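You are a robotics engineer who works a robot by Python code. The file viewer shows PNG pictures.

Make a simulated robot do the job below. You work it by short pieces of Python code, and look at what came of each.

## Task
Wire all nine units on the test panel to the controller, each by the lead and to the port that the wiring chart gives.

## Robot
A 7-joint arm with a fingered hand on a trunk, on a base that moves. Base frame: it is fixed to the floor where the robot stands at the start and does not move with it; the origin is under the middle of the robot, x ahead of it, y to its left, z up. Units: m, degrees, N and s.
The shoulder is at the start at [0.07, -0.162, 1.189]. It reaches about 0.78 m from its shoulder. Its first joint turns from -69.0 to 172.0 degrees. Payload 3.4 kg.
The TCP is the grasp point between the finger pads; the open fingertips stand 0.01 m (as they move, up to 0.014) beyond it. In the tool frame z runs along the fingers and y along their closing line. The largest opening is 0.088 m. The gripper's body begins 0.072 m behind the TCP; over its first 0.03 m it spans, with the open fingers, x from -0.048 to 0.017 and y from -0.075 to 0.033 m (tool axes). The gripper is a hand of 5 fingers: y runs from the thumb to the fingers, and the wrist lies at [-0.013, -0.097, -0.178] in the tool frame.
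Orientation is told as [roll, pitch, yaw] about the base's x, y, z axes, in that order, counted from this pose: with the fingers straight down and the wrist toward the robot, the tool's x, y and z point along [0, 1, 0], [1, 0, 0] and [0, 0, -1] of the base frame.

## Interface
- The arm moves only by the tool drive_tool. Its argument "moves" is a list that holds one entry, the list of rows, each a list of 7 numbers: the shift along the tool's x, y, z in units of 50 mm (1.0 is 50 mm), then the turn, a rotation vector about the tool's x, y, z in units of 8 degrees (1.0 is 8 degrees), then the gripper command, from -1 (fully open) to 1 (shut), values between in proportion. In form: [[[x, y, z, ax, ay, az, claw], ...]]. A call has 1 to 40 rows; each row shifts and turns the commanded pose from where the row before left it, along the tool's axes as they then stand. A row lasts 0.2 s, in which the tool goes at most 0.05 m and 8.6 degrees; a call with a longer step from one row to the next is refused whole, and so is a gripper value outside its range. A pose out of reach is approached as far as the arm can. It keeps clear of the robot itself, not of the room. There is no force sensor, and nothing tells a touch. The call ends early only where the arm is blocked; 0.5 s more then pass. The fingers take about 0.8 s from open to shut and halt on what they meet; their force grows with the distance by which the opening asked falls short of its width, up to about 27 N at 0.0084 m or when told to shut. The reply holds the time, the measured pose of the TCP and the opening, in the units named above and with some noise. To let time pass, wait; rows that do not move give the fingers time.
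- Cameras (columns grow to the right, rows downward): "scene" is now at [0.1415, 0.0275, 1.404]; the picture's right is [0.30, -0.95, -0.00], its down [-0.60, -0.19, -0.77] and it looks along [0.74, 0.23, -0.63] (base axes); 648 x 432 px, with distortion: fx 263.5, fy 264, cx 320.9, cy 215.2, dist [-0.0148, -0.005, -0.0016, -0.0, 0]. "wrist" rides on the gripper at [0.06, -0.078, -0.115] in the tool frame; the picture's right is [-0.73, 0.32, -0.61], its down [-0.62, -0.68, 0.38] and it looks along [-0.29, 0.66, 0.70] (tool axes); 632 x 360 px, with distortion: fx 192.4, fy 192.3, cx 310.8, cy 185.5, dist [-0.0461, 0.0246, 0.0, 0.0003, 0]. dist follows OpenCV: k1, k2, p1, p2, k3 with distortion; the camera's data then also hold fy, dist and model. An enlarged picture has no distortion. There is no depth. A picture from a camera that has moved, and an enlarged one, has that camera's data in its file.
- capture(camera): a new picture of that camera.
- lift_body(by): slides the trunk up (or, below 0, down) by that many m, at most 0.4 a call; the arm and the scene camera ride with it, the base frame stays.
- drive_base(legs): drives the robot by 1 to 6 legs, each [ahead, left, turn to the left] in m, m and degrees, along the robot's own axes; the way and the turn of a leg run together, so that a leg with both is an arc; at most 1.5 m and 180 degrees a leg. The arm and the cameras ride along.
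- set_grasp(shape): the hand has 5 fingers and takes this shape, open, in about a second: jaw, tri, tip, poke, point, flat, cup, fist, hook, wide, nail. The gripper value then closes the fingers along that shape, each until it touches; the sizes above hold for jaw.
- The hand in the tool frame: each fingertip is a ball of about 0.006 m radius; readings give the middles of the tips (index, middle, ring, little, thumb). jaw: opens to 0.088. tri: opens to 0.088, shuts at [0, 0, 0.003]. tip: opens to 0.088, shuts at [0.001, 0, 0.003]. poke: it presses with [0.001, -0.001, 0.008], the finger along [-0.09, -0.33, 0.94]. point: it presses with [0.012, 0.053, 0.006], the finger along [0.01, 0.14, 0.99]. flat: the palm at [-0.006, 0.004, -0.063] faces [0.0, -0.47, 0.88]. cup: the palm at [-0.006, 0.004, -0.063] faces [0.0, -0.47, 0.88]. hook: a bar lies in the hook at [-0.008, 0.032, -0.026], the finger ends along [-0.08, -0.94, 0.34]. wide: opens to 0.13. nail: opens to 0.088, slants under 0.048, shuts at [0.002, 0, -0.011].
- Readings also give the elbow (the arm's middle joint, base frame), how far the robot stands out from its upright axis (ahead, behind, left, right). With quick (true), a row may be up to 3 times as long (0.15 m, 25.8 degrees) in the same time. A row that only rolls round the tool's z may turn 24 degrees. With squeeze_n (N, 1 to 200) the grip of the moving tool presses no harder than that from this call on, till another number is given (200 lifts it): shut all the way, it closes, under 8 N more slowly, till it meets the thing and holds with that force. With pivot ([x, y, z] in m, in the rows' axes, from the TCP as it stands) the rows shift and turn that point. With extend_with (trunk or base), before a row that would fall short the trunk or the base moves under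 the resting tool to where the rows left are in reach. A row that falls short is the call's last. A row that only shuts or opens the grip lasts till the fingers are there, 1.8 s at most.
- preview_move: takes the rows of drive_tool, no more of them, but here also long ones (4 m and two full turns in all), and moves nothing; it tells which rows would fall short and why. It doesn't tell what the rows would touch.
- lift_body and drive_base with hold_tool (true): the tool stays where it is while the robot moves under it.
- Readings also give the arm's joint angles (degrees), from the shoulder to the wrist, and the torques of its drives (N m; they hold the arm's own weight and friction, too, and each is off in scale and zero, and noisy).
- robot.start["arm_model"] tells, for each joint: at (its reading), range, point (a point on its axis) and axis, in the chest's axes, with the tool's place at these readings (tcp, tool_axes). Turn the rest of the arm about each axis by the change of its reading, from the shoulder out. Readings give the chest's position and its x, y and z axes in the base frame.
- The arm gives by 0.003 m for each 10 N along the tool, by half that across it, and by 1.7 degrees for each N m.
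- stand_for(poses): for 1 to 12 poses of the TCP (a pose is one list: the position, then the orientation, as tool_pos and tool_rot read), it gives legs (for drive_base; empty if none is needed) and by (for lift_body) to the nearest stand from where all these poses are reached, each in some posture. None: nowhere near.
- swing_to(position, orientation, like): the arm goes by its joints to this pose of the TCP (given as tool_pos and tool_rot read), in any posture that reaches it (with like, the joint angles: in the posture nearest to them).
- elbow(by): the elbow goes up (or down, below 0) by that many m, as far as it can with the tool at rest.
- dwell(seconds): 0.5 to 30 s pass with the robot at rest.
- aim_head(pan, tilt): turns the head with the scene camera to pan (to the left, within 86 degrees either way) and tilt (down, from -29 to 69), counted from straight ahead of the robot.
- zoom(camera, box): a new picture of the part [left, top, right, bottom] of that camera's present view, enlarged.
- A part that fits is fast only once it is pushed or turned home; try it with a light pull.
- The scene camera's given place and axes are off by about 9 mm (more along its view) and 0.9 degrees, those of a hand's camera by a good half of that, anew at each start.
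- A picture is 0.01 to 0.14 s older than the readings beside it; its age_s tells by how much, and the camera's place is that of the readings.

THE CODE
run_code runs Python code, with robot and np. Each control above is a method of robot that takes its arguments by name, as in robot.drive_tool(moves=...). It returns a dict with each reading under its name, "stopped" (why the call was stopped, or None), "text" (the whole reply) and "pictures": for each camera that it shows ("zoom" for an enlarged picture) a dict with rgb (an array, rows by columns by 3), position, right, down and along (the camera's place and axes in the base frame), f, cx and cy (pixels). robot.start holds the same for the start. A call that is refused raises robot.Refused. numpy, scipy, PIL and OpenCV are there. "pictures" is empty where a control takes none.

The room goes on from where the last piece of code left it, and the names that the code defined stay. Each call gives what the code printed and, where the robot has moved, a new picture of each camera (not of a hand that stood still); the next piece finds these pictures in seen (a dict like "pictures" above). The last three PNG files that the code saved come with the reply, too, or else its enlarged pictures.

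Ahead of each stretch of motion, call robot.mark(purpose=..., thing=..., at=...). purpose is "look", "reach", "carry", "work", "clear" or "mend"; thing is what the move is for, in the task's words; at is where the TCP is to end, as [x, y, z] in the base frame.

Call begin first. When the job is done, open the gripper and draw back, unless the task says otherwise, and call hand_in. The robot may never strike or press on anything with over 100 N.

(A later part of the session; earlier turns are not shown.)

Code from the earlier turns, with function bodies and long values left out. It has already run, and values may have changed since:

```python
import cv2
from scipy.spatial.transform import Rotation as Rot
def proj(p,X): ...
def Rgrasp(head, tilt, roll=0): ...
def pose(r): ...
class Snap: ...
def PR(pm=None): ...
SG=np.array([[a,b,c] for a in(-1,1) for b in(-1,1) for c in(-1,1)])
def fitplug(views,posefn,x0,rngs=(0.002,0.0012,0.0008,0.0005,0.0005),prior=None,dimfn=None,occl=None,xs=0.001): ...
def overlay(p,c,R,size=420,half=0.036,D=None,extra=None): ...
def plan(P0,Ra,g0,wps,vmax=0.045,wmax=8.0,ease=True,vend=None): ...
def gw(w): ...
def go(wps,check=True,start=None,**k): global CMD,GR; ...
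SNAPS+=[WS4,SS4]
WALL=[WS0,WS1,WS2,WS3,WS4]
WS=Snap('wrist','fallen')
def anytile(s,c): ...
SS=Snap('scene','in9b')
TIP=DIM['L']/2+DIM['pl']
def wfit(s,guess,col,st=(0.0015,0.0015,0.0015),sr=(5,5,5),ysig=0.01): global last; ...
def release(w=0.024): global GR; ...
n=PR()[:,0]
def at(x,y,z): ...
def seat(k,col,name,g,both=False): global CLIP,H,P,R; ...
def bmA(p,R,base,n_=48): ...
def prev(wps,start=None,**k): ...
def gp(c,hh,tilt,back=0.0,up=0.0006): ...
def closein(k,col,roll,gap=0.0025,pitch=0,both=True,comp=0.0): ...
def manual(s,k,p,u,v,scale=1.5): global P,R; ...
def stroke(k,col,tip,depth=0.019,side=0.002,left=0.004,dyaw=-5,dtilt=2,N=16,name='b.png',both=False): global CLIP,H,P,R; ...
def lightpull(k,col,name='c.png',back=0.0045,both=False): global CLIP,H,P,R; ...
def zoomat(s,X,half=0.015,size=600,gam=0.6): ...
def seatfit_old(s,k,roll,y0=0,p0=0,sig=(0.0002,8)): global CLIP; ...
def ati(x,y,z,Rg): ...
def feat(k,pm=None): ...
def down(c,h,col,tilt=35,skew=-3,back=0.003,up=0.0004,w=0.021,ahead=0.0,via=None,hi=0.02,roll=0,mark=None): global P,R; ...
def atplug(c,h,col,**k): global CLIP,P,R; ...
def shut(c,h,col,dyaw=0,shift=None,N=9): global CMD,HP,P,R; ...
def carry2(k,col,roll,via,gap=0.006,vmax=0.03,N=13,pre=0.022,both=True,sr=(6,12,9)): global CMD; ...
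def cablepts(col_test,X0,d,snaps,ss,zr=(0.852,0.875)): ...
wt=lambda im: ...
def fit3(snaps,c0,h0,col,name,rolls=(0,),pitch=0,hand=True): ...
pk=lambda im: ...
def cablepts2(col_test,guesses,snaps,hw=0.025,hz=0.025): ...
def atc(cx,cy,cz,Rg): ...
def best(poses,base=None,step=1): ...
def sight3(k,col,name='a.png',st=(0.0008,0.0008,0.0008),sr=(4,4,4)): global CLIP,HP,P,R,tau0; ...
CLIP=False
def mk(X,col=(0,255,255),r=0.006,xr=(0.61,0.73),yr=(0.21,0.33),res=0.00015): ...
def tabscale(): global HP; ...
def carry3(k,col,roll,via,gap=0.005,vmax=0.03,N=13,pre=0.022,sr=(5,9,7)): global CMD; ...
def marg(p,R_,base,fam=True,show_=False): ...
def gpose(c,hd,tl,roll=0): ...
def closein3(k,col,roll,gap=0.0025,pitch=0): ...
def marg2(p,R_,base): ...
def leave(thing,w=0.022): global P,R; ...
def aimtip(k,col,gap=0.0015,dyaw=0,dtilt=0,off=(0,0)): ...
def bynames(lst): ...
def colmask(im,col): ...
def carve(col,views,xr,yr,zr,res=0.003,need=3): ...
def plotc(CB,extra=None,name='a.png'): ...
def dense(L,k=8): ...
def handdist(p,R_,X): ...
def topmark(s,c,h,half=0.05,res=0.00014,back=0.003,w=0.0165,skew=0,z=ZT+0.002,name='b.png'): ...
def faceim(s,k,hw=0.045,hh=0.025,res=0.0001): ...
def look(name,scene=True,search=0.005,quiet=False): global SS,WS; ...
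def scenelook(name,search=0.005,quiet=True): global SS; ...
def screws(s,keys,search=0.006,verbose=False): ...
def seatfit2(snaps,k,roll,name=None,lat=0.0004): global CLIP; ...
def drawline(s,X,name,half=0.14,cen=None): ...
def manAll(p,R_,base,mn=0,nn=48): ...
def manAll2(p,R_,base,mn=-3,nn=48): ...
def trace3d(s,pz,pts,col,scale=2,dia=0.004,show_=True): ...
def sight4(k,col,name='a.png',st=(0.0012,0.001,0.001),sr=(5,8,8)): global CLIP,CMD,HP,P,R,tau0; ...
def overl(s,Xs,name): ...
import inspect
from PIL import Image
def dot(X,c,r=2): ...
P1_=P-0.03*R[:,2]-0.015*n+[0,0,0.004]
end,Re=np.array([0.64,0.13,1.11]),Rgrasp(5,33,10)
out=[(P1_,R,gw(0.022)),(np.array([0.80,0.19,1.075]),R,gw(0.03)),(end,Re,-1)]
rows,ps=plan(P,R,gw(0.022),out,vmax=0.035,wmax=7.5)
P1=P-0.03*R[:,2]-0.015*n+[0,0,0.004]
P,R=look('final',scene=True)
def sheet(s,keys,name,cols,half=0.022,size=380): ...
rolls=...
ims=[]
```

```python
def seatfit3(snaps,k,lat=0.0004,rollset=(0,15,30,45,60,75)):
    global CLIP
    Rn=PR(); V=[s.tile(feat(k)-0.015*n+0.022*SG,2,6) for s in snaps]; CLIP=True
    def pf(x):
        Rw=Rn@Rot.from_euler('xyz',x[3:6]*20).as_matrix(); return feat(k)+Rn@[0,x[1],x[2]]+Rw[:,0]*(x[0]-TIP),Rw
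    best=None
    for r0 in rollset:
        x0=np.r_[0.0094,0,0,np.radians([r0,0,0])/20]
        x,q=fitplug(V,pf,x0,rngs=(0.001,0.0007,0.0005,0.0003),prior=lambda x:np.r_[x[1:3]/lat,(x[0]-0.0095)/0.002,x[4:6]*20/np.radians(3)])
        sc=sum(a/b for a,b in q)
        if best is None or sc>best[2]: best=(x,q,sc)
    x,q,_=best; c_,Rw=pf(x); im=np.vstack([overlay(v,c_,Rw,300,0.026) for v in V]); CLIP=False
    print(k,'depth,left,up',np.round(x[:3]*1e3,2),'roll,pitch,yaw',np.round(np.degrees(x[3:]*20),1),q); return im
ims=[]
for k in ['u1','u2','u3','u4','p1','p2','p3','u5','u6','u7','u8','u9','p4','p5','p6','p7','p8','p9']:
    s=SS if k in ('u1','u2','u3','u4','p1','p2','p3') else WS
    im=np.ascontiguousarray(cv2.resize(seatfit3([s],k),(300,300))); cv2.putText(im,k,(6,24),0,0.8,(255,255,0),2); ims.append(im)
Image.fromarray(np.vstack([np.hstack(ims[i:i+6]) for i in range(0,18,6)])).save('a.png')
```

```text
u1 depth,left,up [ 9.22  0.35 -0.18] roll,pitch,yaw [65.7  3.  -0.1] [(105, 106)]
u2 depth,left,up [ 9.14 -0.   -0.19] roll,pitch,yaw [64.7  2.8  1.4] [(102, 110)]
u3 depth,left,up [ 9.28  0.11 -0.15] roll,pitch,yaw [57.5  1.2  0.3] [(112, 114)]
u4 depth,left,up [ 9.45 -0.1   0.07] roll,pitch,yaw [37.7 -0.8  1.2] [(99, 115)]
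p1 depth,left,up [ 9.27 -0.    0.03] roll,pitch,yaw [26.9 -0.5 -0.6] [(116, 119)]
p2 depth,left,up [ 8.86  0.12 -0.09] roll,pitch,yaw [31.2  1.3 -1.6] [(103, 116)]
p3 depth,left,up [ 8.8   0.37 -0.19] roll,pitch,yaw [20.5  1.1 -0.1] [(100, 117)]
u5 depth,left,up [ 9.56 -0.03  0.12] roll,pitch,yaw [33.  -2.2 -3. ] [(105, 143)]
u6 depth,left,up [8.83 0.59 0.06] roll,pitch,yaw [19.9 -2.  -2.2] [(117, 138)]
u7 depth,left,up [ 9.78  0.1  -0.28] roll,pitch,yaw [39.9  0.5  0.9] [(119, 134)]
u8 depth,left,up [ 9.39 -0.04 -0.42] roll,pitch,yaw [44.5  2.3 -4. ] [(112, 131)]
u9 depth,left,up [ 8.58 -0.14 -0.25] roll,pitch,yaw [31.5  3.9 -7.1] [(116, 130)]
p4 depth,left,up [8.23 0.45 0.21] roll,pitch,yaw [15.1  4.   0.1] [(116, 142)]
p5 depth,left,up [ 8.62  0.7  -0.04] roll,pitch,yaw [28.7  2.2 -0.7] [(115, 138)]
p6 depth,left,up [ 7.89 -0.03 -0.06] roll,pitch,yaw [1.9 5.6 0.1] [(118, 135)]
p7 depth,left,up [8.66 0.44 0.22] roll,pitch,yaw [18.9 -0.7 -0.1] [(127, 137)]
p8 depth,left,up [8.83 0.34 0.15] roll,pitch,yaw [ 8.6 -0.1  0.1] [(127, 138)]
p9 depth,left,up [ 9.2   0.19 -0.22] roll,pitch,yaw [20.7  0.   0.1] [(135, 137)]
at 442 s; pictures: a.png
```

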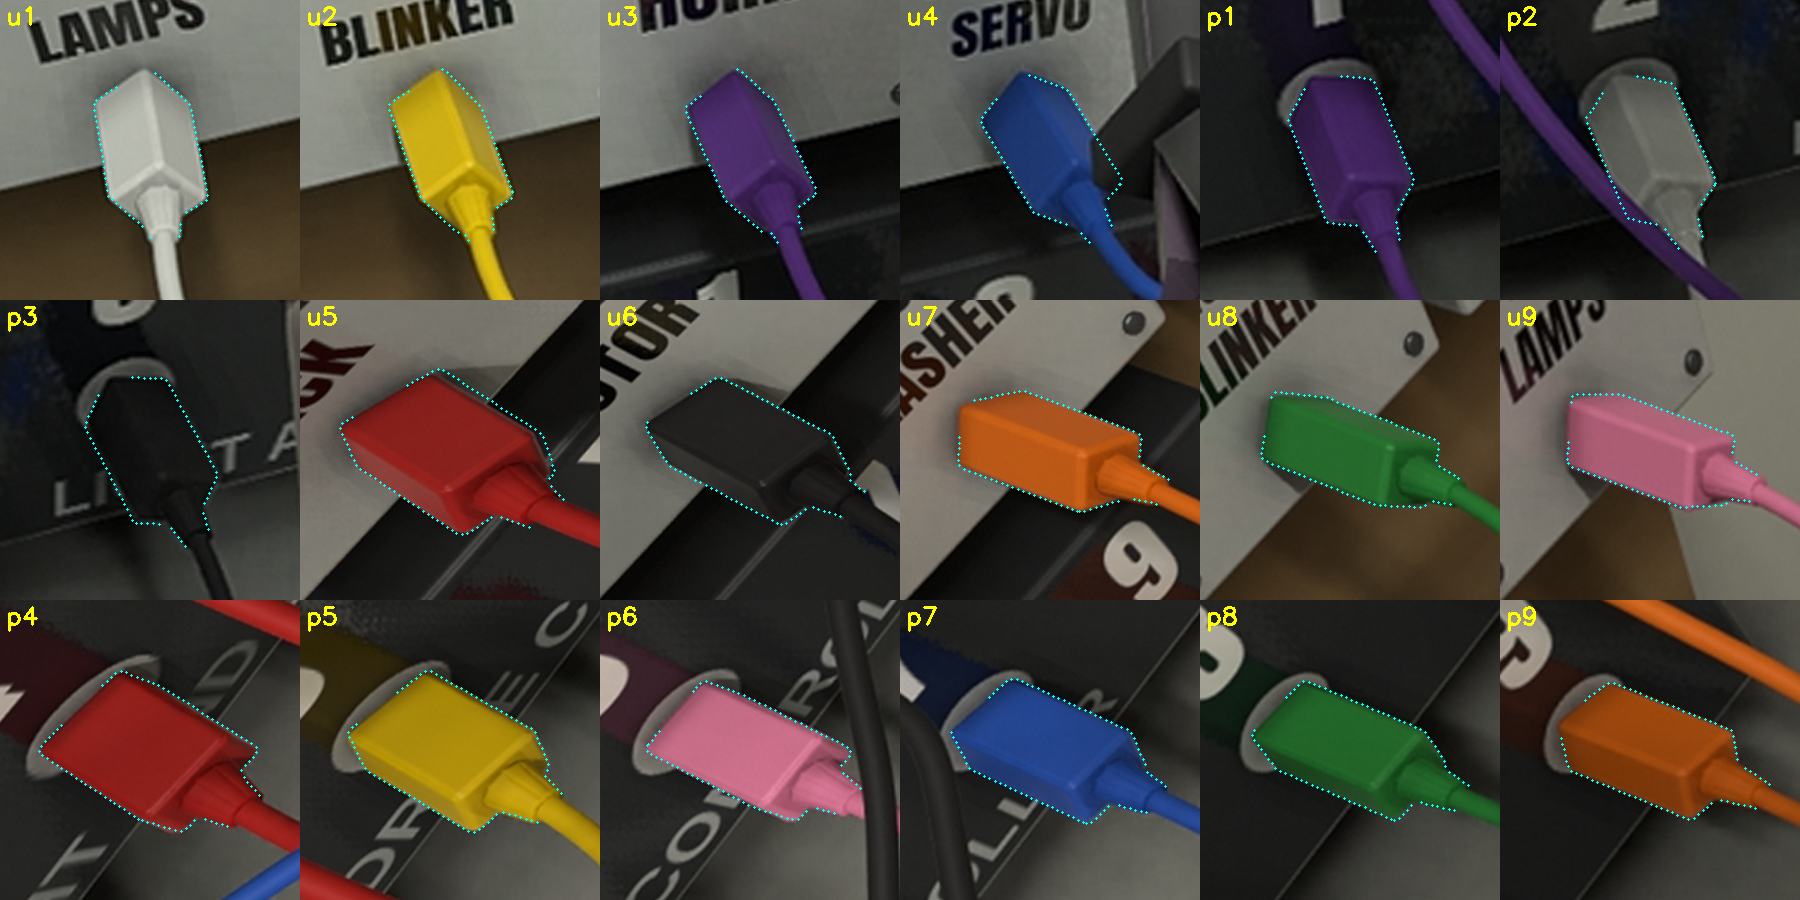

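```python
a=[zoomat(SS,feat(k)-0.012*n,0.035,500,0.65) for k in ('u8','u9')]
b=[zoomat(WS,feat(k)-0.012*n,0.035,500,0.65) for k in ('u8','u9')]
Image.fromarray(np.vstack([np.hstack(a),np.hstack(b)])).save('a.png')
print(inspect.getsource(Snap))
```

```text
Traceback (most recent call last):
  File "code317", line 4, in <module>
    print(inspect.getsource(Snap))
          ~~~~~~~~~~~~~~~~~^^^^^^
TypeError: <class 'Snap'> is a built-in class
at 442 s; pictures: a.png
```

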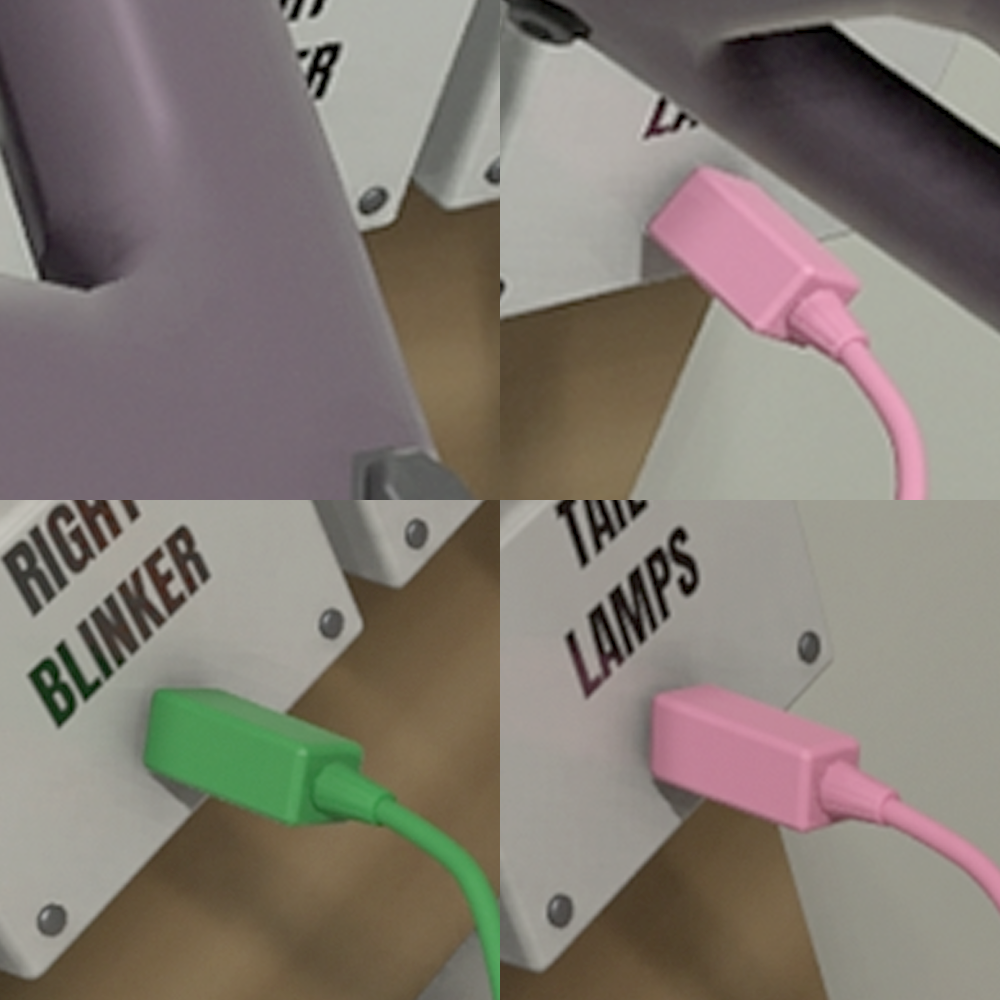

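```python
im=seatfit3([WS,SS],'u9',rollset=(20,30,40)); im2=seatfit3([SS],'u9',rollset=(20,30,40))
Image.fromarray(np.hstack([im[:300],im[300:],im2])).resize((1500,500),Image.BICUBIC).save('a.png')
print([ (s.name if hasattr(s,'name') else None) for s in SNAPS[-14:]])
print(vars(SNAPS[-1]).keys())
```

```text
u9 depth,left,up [7.31 0.42 0.49] roll,pitch,yaw [31.8  5.2 -8.8] [(108, 126), (118, 123)]
u9 depth,left,up [ 7.76 -0.26  0.11] roll,pitch,yaw [31.6  4.4 -8.3] [(121, 124)]
['red pre u5', 'red pre u5', 'red pre u5', 'blue hover2', 'swept', 'blue hover3', 'blue mid', 'blue pre u4', 'black1 above', 'black1 up', 'black1 up', 'black pre u6', 'final', 'final']
dict_keys(['cam', 'full', 'tiles', 'name', 'read', 'pos0', 'R0', 'obs', 'over', 'live'])
at 442 s; pictures: a.png
```

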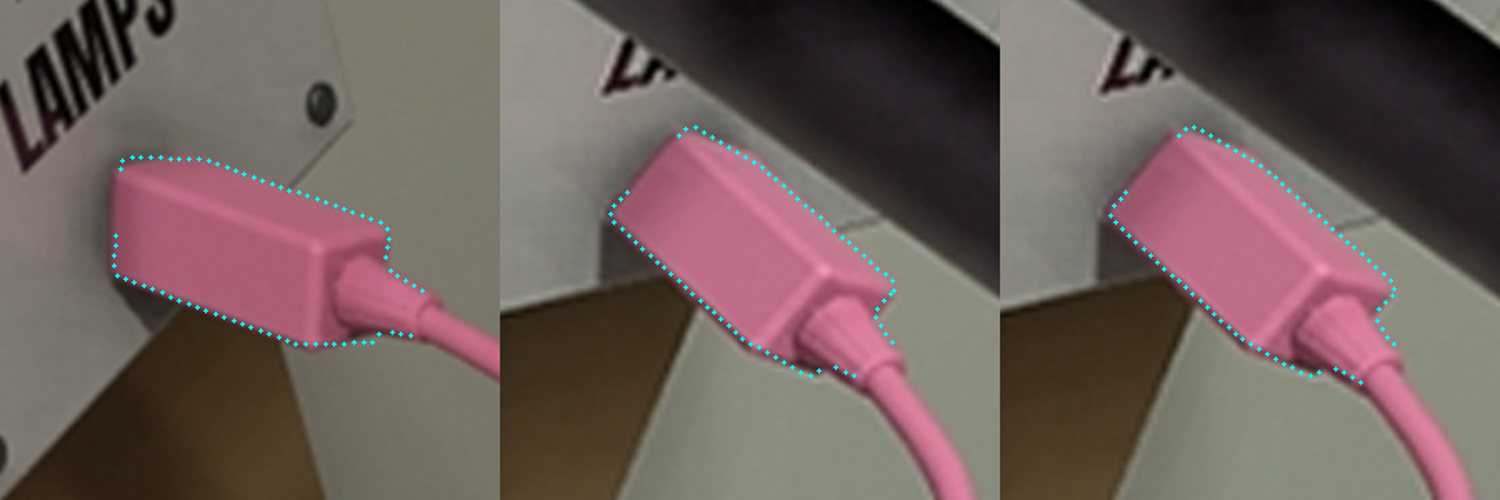

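```python
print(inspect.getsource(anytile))
X=feat('u9')-0.015*n
cand=[]
for nm,L_ in (('S',SNAPS),('W',WALL)):
    for i,s in enumerate(L_):
        try: v=anytile(s,X)
        except Exception as e: v=None
        if v is not None:
            d=X-v['position']; dist=np.linalg.norm(d)
            cand.append((nm,i,s,v)); print(nm,i,s.cam,s.name,'px/mm %.1f'%(v['f']/dist/1e3),'dir',np.round(PR().T@d/dist,2))
```

```text
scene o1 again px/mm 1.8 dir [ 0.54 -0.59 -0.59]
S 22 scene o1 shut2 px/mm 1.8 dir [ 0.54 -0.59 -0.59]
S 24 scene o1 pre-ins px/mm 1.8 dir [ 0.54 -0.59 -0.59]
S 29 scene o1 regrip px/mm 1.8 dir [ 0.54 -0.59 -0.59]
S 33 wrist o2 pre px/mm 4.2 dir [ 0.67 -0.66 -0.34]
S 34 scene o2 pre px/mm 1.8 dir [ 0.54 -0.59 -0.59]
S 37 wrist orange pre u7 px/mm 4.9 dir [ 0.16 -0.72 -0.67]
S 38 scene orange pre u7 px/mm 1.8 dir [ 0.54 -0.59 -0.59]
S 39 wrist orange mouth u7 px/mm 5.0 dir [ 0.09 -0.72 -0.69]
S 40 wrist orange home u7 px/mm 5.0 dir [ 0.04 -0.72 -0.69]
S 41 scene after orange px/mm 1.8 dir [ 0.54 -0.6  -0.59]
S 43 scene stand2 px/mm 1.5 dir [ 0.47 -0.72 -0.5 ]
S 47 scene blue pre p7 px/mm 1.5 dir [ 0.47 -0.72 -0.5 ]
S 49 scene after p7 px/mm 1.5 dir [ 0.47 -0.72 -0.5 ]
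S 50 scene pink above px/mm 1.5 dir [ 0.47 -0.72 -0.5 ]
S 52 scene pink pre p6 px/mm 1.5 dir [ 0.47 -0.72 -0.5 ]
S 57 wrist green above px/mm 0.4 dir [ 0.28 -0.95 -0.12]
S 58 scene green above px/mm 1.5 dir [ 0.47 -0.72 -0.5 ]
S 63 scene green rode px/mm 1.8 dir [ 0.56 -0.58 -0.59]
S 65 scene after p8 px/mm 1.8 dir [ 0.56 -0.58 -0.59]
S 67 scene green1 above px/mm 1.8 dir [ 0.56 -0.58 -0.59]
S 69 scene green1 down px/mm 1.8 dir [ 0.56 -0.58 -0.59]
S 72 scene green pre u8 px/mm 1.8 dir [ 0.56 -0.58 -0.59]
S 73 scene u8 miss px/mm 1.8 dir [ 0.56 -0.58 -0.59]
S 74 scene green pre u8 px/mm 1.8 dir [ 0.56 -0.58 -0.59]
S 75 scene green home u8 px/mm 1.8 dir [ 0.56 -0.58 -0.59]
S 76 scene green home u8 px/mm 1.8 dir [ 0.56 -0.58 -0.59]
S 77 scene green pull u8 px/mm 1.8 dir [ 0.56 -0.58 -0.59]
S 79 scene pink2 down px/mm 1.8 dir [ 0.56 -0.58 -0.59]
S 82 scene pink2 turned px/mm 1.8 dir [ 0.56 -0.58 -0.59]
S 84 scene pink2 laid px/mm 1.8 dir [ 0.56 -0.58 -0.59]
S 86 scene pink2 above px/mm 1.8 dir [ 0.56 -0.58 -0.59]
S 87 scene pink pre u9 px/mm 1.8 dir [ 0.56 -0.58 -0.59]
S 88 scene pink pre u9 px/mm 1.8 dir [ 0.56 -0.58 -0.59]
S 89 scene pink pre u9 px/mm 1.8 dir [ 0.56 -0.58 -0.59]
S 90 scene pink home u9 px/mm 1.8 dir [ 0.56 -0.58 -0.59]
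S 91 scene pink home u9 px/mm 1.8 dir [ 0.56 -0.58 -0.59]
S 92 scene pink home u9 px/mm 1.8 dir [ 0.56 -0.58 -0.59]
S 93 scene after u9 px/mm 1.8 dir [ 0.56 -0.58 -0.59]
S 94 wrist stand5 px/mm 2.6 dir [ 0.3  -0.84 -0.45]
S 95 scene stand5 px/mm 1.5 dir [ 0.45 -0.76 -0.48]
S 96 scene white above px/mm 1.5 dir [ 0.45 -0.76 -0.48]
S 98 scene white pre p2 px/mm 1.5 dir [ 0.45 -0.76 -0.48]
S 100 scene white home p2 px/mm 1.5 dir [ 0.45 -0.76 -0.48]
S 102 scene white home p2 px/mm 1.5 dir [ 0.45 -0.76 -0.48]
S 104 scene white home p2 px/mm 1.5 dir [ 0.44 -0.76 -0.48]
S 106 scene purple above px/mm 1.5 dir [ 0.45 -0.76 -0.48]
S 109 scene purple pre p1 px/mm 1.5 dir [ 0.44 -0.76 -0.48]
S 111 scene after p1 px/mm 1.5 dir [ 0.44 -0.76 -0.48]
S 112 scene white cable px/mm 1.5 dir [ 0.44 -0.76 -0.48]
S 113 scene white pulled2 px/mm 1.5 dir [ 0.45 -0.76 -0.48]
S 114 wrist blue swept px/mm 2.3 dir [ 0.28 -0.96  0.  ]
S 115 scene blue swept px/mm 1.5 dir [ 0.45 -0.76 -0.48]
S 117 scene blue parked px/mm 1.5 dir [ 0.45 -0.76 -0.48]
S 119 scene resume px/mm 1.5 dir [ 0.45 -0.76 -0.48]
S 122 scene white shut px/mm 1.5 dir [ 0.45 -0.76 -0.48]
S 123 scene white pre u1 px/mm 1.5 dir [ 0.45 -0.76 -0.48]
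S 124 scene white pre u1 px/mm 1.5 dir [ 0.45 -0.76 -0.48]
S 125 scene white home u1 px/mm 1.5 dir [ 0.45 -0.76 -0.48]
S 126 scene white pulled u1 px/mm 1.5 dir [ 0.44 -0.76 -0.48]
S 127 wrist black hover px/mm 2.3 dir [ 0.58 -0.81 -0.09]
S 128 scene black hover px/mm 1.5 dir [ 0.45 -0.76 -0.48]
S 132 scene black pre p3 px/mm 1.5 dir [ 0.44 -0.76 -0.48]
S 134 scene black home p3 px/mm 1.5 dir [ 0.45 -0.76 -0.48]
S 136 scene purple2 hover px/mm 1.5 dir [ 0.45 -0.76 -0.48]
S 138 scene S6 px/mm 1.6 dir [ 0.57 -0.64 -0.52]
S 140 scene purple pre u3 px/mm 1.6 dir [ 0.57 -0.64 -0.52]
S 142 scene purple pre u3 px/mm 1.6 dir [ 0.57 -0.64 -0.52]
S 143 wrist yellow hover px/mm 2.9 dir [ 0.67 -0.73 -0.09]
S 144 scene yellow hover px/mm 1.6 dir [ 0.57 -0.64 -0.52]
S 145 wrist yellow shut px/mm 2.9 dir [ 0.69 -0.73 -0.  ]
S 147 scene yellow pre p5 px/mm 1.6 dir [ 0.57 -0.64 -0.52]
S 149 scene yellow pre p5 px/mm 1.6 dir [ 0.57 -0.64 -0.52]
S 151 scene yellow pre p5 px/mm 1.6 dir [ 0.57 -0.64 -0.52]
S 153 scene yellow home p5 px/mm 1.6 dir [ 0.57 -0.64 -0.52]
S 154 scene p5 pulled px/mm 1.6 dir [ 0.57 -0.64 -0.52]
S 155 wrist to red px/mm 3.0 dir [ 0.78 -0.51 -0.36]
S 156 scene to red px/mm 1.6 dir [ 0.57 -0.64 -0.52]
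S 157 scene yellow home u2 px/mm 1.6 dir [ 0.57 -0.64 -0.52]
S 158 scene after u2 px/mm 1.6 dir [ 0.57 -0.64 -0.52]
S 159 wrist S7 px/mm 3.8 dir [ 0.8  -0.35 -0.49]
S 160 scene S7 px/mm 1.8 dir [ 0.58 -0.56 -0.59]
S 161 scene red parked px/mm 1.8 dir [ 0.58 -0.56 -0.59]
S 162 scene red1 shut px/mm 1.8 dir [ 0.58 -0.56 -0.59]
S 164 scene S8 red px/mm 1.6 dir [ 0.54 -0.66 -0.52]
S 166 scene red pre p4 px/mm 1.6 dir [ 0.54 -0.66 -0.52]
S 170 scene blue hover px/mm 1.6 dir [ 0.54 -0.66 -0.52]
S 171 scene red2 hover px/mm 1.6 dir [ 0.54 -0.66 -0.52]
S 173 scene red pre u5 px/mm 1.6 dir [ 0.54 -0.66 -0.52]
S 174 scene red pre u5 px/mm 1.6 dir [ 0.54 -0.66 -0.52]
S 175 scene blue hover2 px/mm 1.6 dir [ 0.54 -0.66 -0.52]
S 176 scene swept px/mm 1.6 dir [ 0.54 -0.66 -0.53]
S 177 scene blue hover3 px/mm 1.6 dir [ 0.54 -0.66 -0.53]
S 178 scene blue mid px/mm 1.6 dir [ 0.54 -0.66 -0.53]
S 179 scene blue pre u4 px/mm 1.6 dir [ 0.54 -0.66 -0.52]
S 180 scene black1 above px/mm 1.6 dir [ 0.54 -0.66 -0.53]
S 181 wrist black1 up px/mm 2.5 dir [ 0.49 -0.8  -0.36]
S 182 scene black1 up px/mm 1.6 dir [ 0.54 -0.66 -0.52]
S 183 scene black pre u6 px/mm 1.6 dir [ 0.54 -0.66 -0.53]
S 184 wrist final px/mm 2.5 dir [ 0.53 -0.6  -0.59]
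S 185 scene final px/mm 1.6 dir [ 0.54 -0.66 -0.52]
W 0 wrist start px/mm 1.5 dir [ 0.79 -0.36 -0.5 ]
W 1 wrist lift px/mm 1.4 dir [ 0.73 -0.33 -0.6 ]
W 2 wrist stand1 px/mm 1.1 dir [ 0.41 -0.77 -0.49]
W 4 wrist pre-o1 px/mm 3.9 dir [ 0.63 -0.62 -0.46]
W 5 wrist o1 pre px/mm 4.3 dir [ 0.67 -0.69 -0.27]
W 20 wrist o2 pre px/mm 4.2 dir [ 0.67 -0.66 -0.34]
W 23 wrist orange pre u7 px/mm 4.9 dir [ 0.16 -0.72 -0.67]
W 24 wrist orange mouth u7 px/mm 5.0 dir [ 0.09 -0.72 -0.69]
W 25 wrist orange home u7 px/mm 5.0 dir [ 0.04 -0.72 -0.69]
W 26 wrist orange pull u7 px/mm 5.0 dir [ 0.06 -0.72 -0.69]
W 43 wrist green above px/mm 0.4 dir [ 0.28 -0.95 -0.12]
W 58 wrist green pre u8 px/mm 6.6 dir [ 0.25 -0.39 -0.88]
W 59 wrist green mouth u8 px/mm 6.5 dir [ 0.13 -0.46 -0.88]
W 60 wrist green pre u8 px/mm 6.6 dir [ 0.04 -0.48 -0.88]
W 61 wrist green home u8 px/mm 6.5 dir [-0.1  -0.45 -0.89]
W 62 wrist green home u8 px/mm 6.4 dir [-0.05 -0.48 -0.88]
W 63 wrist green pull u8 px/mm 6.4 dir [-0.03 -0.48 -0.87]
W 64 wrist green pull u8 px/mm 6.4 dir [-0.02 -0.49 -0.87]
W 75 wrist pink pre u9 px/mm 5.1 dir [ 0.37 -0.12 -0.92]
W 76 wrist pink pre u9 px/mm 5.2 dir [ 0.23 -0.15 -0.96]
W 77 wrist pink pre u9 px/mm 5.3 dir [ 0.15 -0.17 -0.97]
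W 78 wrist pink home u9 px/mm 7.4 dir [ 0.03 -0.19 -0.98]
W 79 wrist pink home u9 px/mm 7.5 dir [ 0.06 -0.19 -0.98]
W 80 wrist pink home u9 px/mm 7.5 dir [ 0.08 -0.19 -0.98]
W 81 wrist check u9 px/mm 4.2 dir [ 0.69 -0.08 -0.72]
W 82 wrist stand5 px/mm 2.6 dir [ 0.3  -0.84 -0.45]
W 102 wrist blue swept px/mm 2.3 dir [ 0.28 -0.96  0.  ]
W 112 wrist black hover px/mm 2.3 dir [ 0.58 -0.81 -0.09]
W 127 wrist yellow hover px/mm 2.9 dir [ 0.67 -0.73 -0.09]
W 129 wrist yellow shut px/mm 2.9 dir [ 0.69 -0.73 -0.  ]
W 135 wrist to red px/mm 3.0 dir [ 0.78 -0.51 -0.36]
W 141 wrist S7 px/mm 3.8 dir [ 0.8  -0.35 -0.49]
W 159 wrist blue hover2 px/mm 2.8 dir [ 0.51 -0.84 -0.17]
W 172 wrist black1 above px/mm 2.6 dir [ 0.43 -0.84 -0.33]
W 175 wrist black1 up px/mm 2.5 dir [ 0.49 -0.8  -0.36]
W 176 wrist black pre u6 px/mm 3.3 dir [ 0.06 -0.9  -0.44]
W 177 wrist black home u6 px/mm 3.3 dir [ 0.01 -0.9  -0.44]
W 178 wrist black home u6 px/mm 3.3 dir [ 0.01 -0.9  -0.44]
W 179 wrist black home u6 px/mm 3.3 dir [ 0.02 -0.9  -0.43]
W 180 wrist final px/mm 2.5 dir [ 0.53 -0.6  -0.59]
at 442 s; pictures: none, as the robot has not moved
```

```python
def crop(v,X,half=0.028,size=450,gam=0.65):
    pxm=v['f']/((X-v['position'])@v['along']); uv=proj(v,X)[0]; k=size/(2*half*pxm)
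    A=np.array([[k,0,size/2-k*uv[0]],[0,k,size/2-k*uv[1]]]); im=cv2.warpAffine(v['rgb'],A,(size,size),flags=cv2.INTER_CUBIC)
    return np.clip(255*(im/255.)**gam,0,255).astype(np.uint8)
def lab(im,t): im=np.ascontiguousarray(im); cv2.putText(im,t,(6,24),0,0.7,(0,255,255),2); return im
rows_=[]
for k in ('u9','u8','u7'):
    X=feat(k)-0.012*n; r_=[]
    for i in (176,179,82):
        v=anytile(WALL[i],X); r_.append(lab(crop(v,X),'%s W%d'%(k,i)) if v is not None else np.zeros((450,450,3),np.uint8))
    rows_.append(np.hstack(r_))
Image.fromarray(np.vstack(rows_)).save('a.png')
X=feat('u9')-0.012*n; r_=[]
for i in (164,171,175,177,179,180,183,185):
    v=anytile(SNAPS[i],X); r_.append(lab(crop(v,X,size=380),'S%d'%i))
Image.fromarray(np.vstack([np.hstack(r_[:4]),np.hstack(r_[4:])])).save('b.png')
```

```text
at 442 s; pictures: a.png, b.png
```

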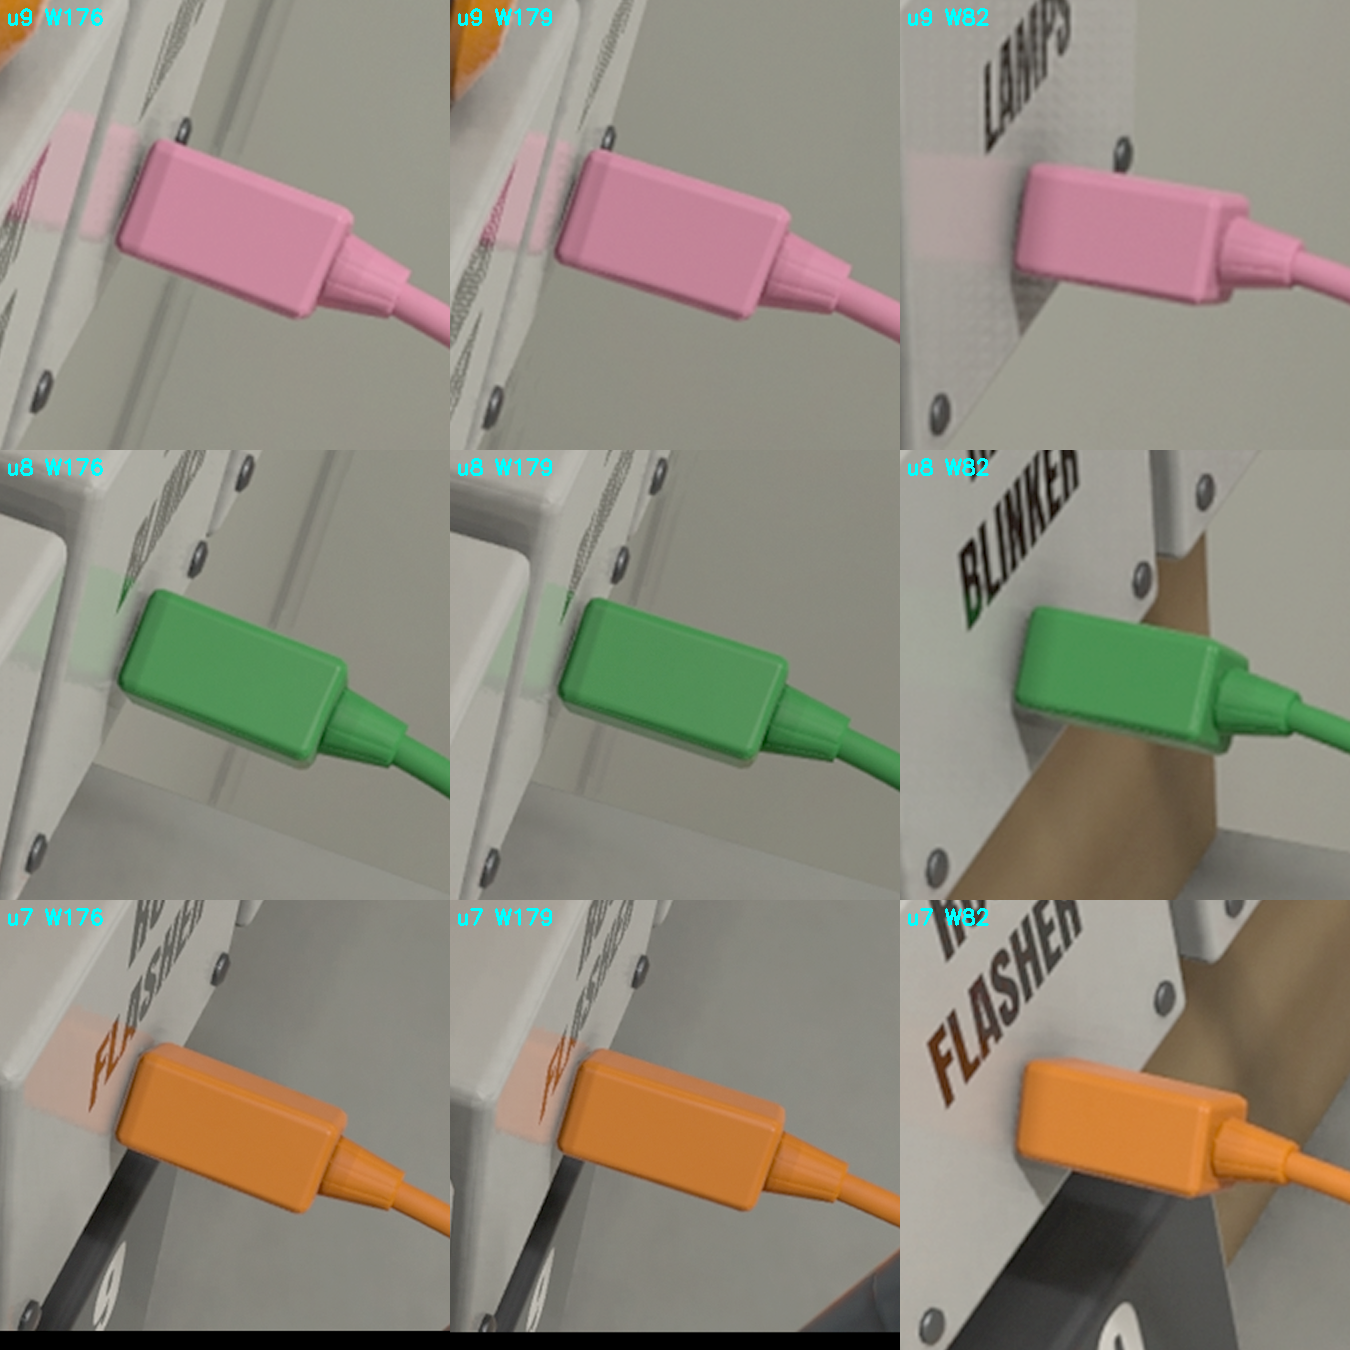

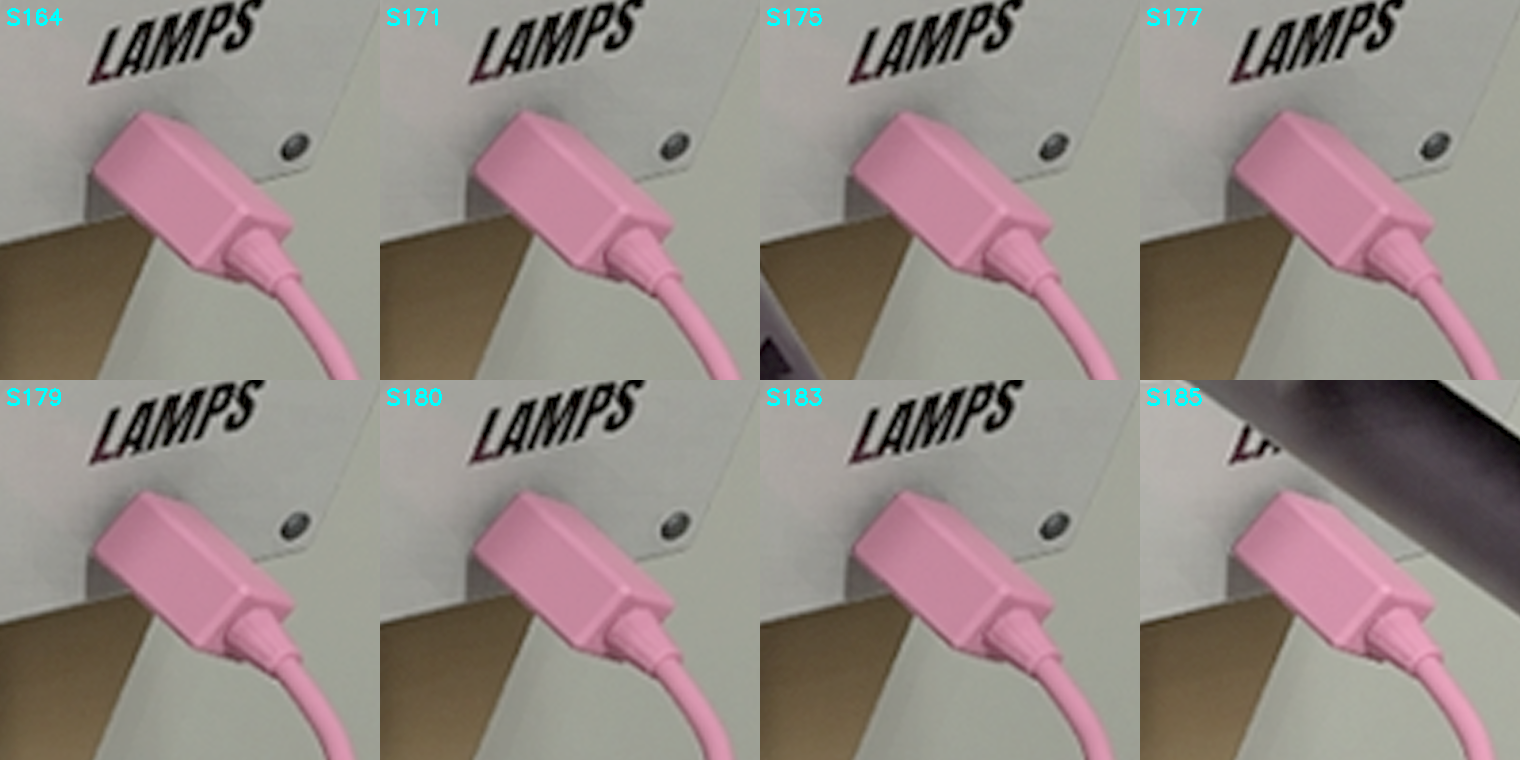

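Request:
hand_in()

```text
Handed in.
```

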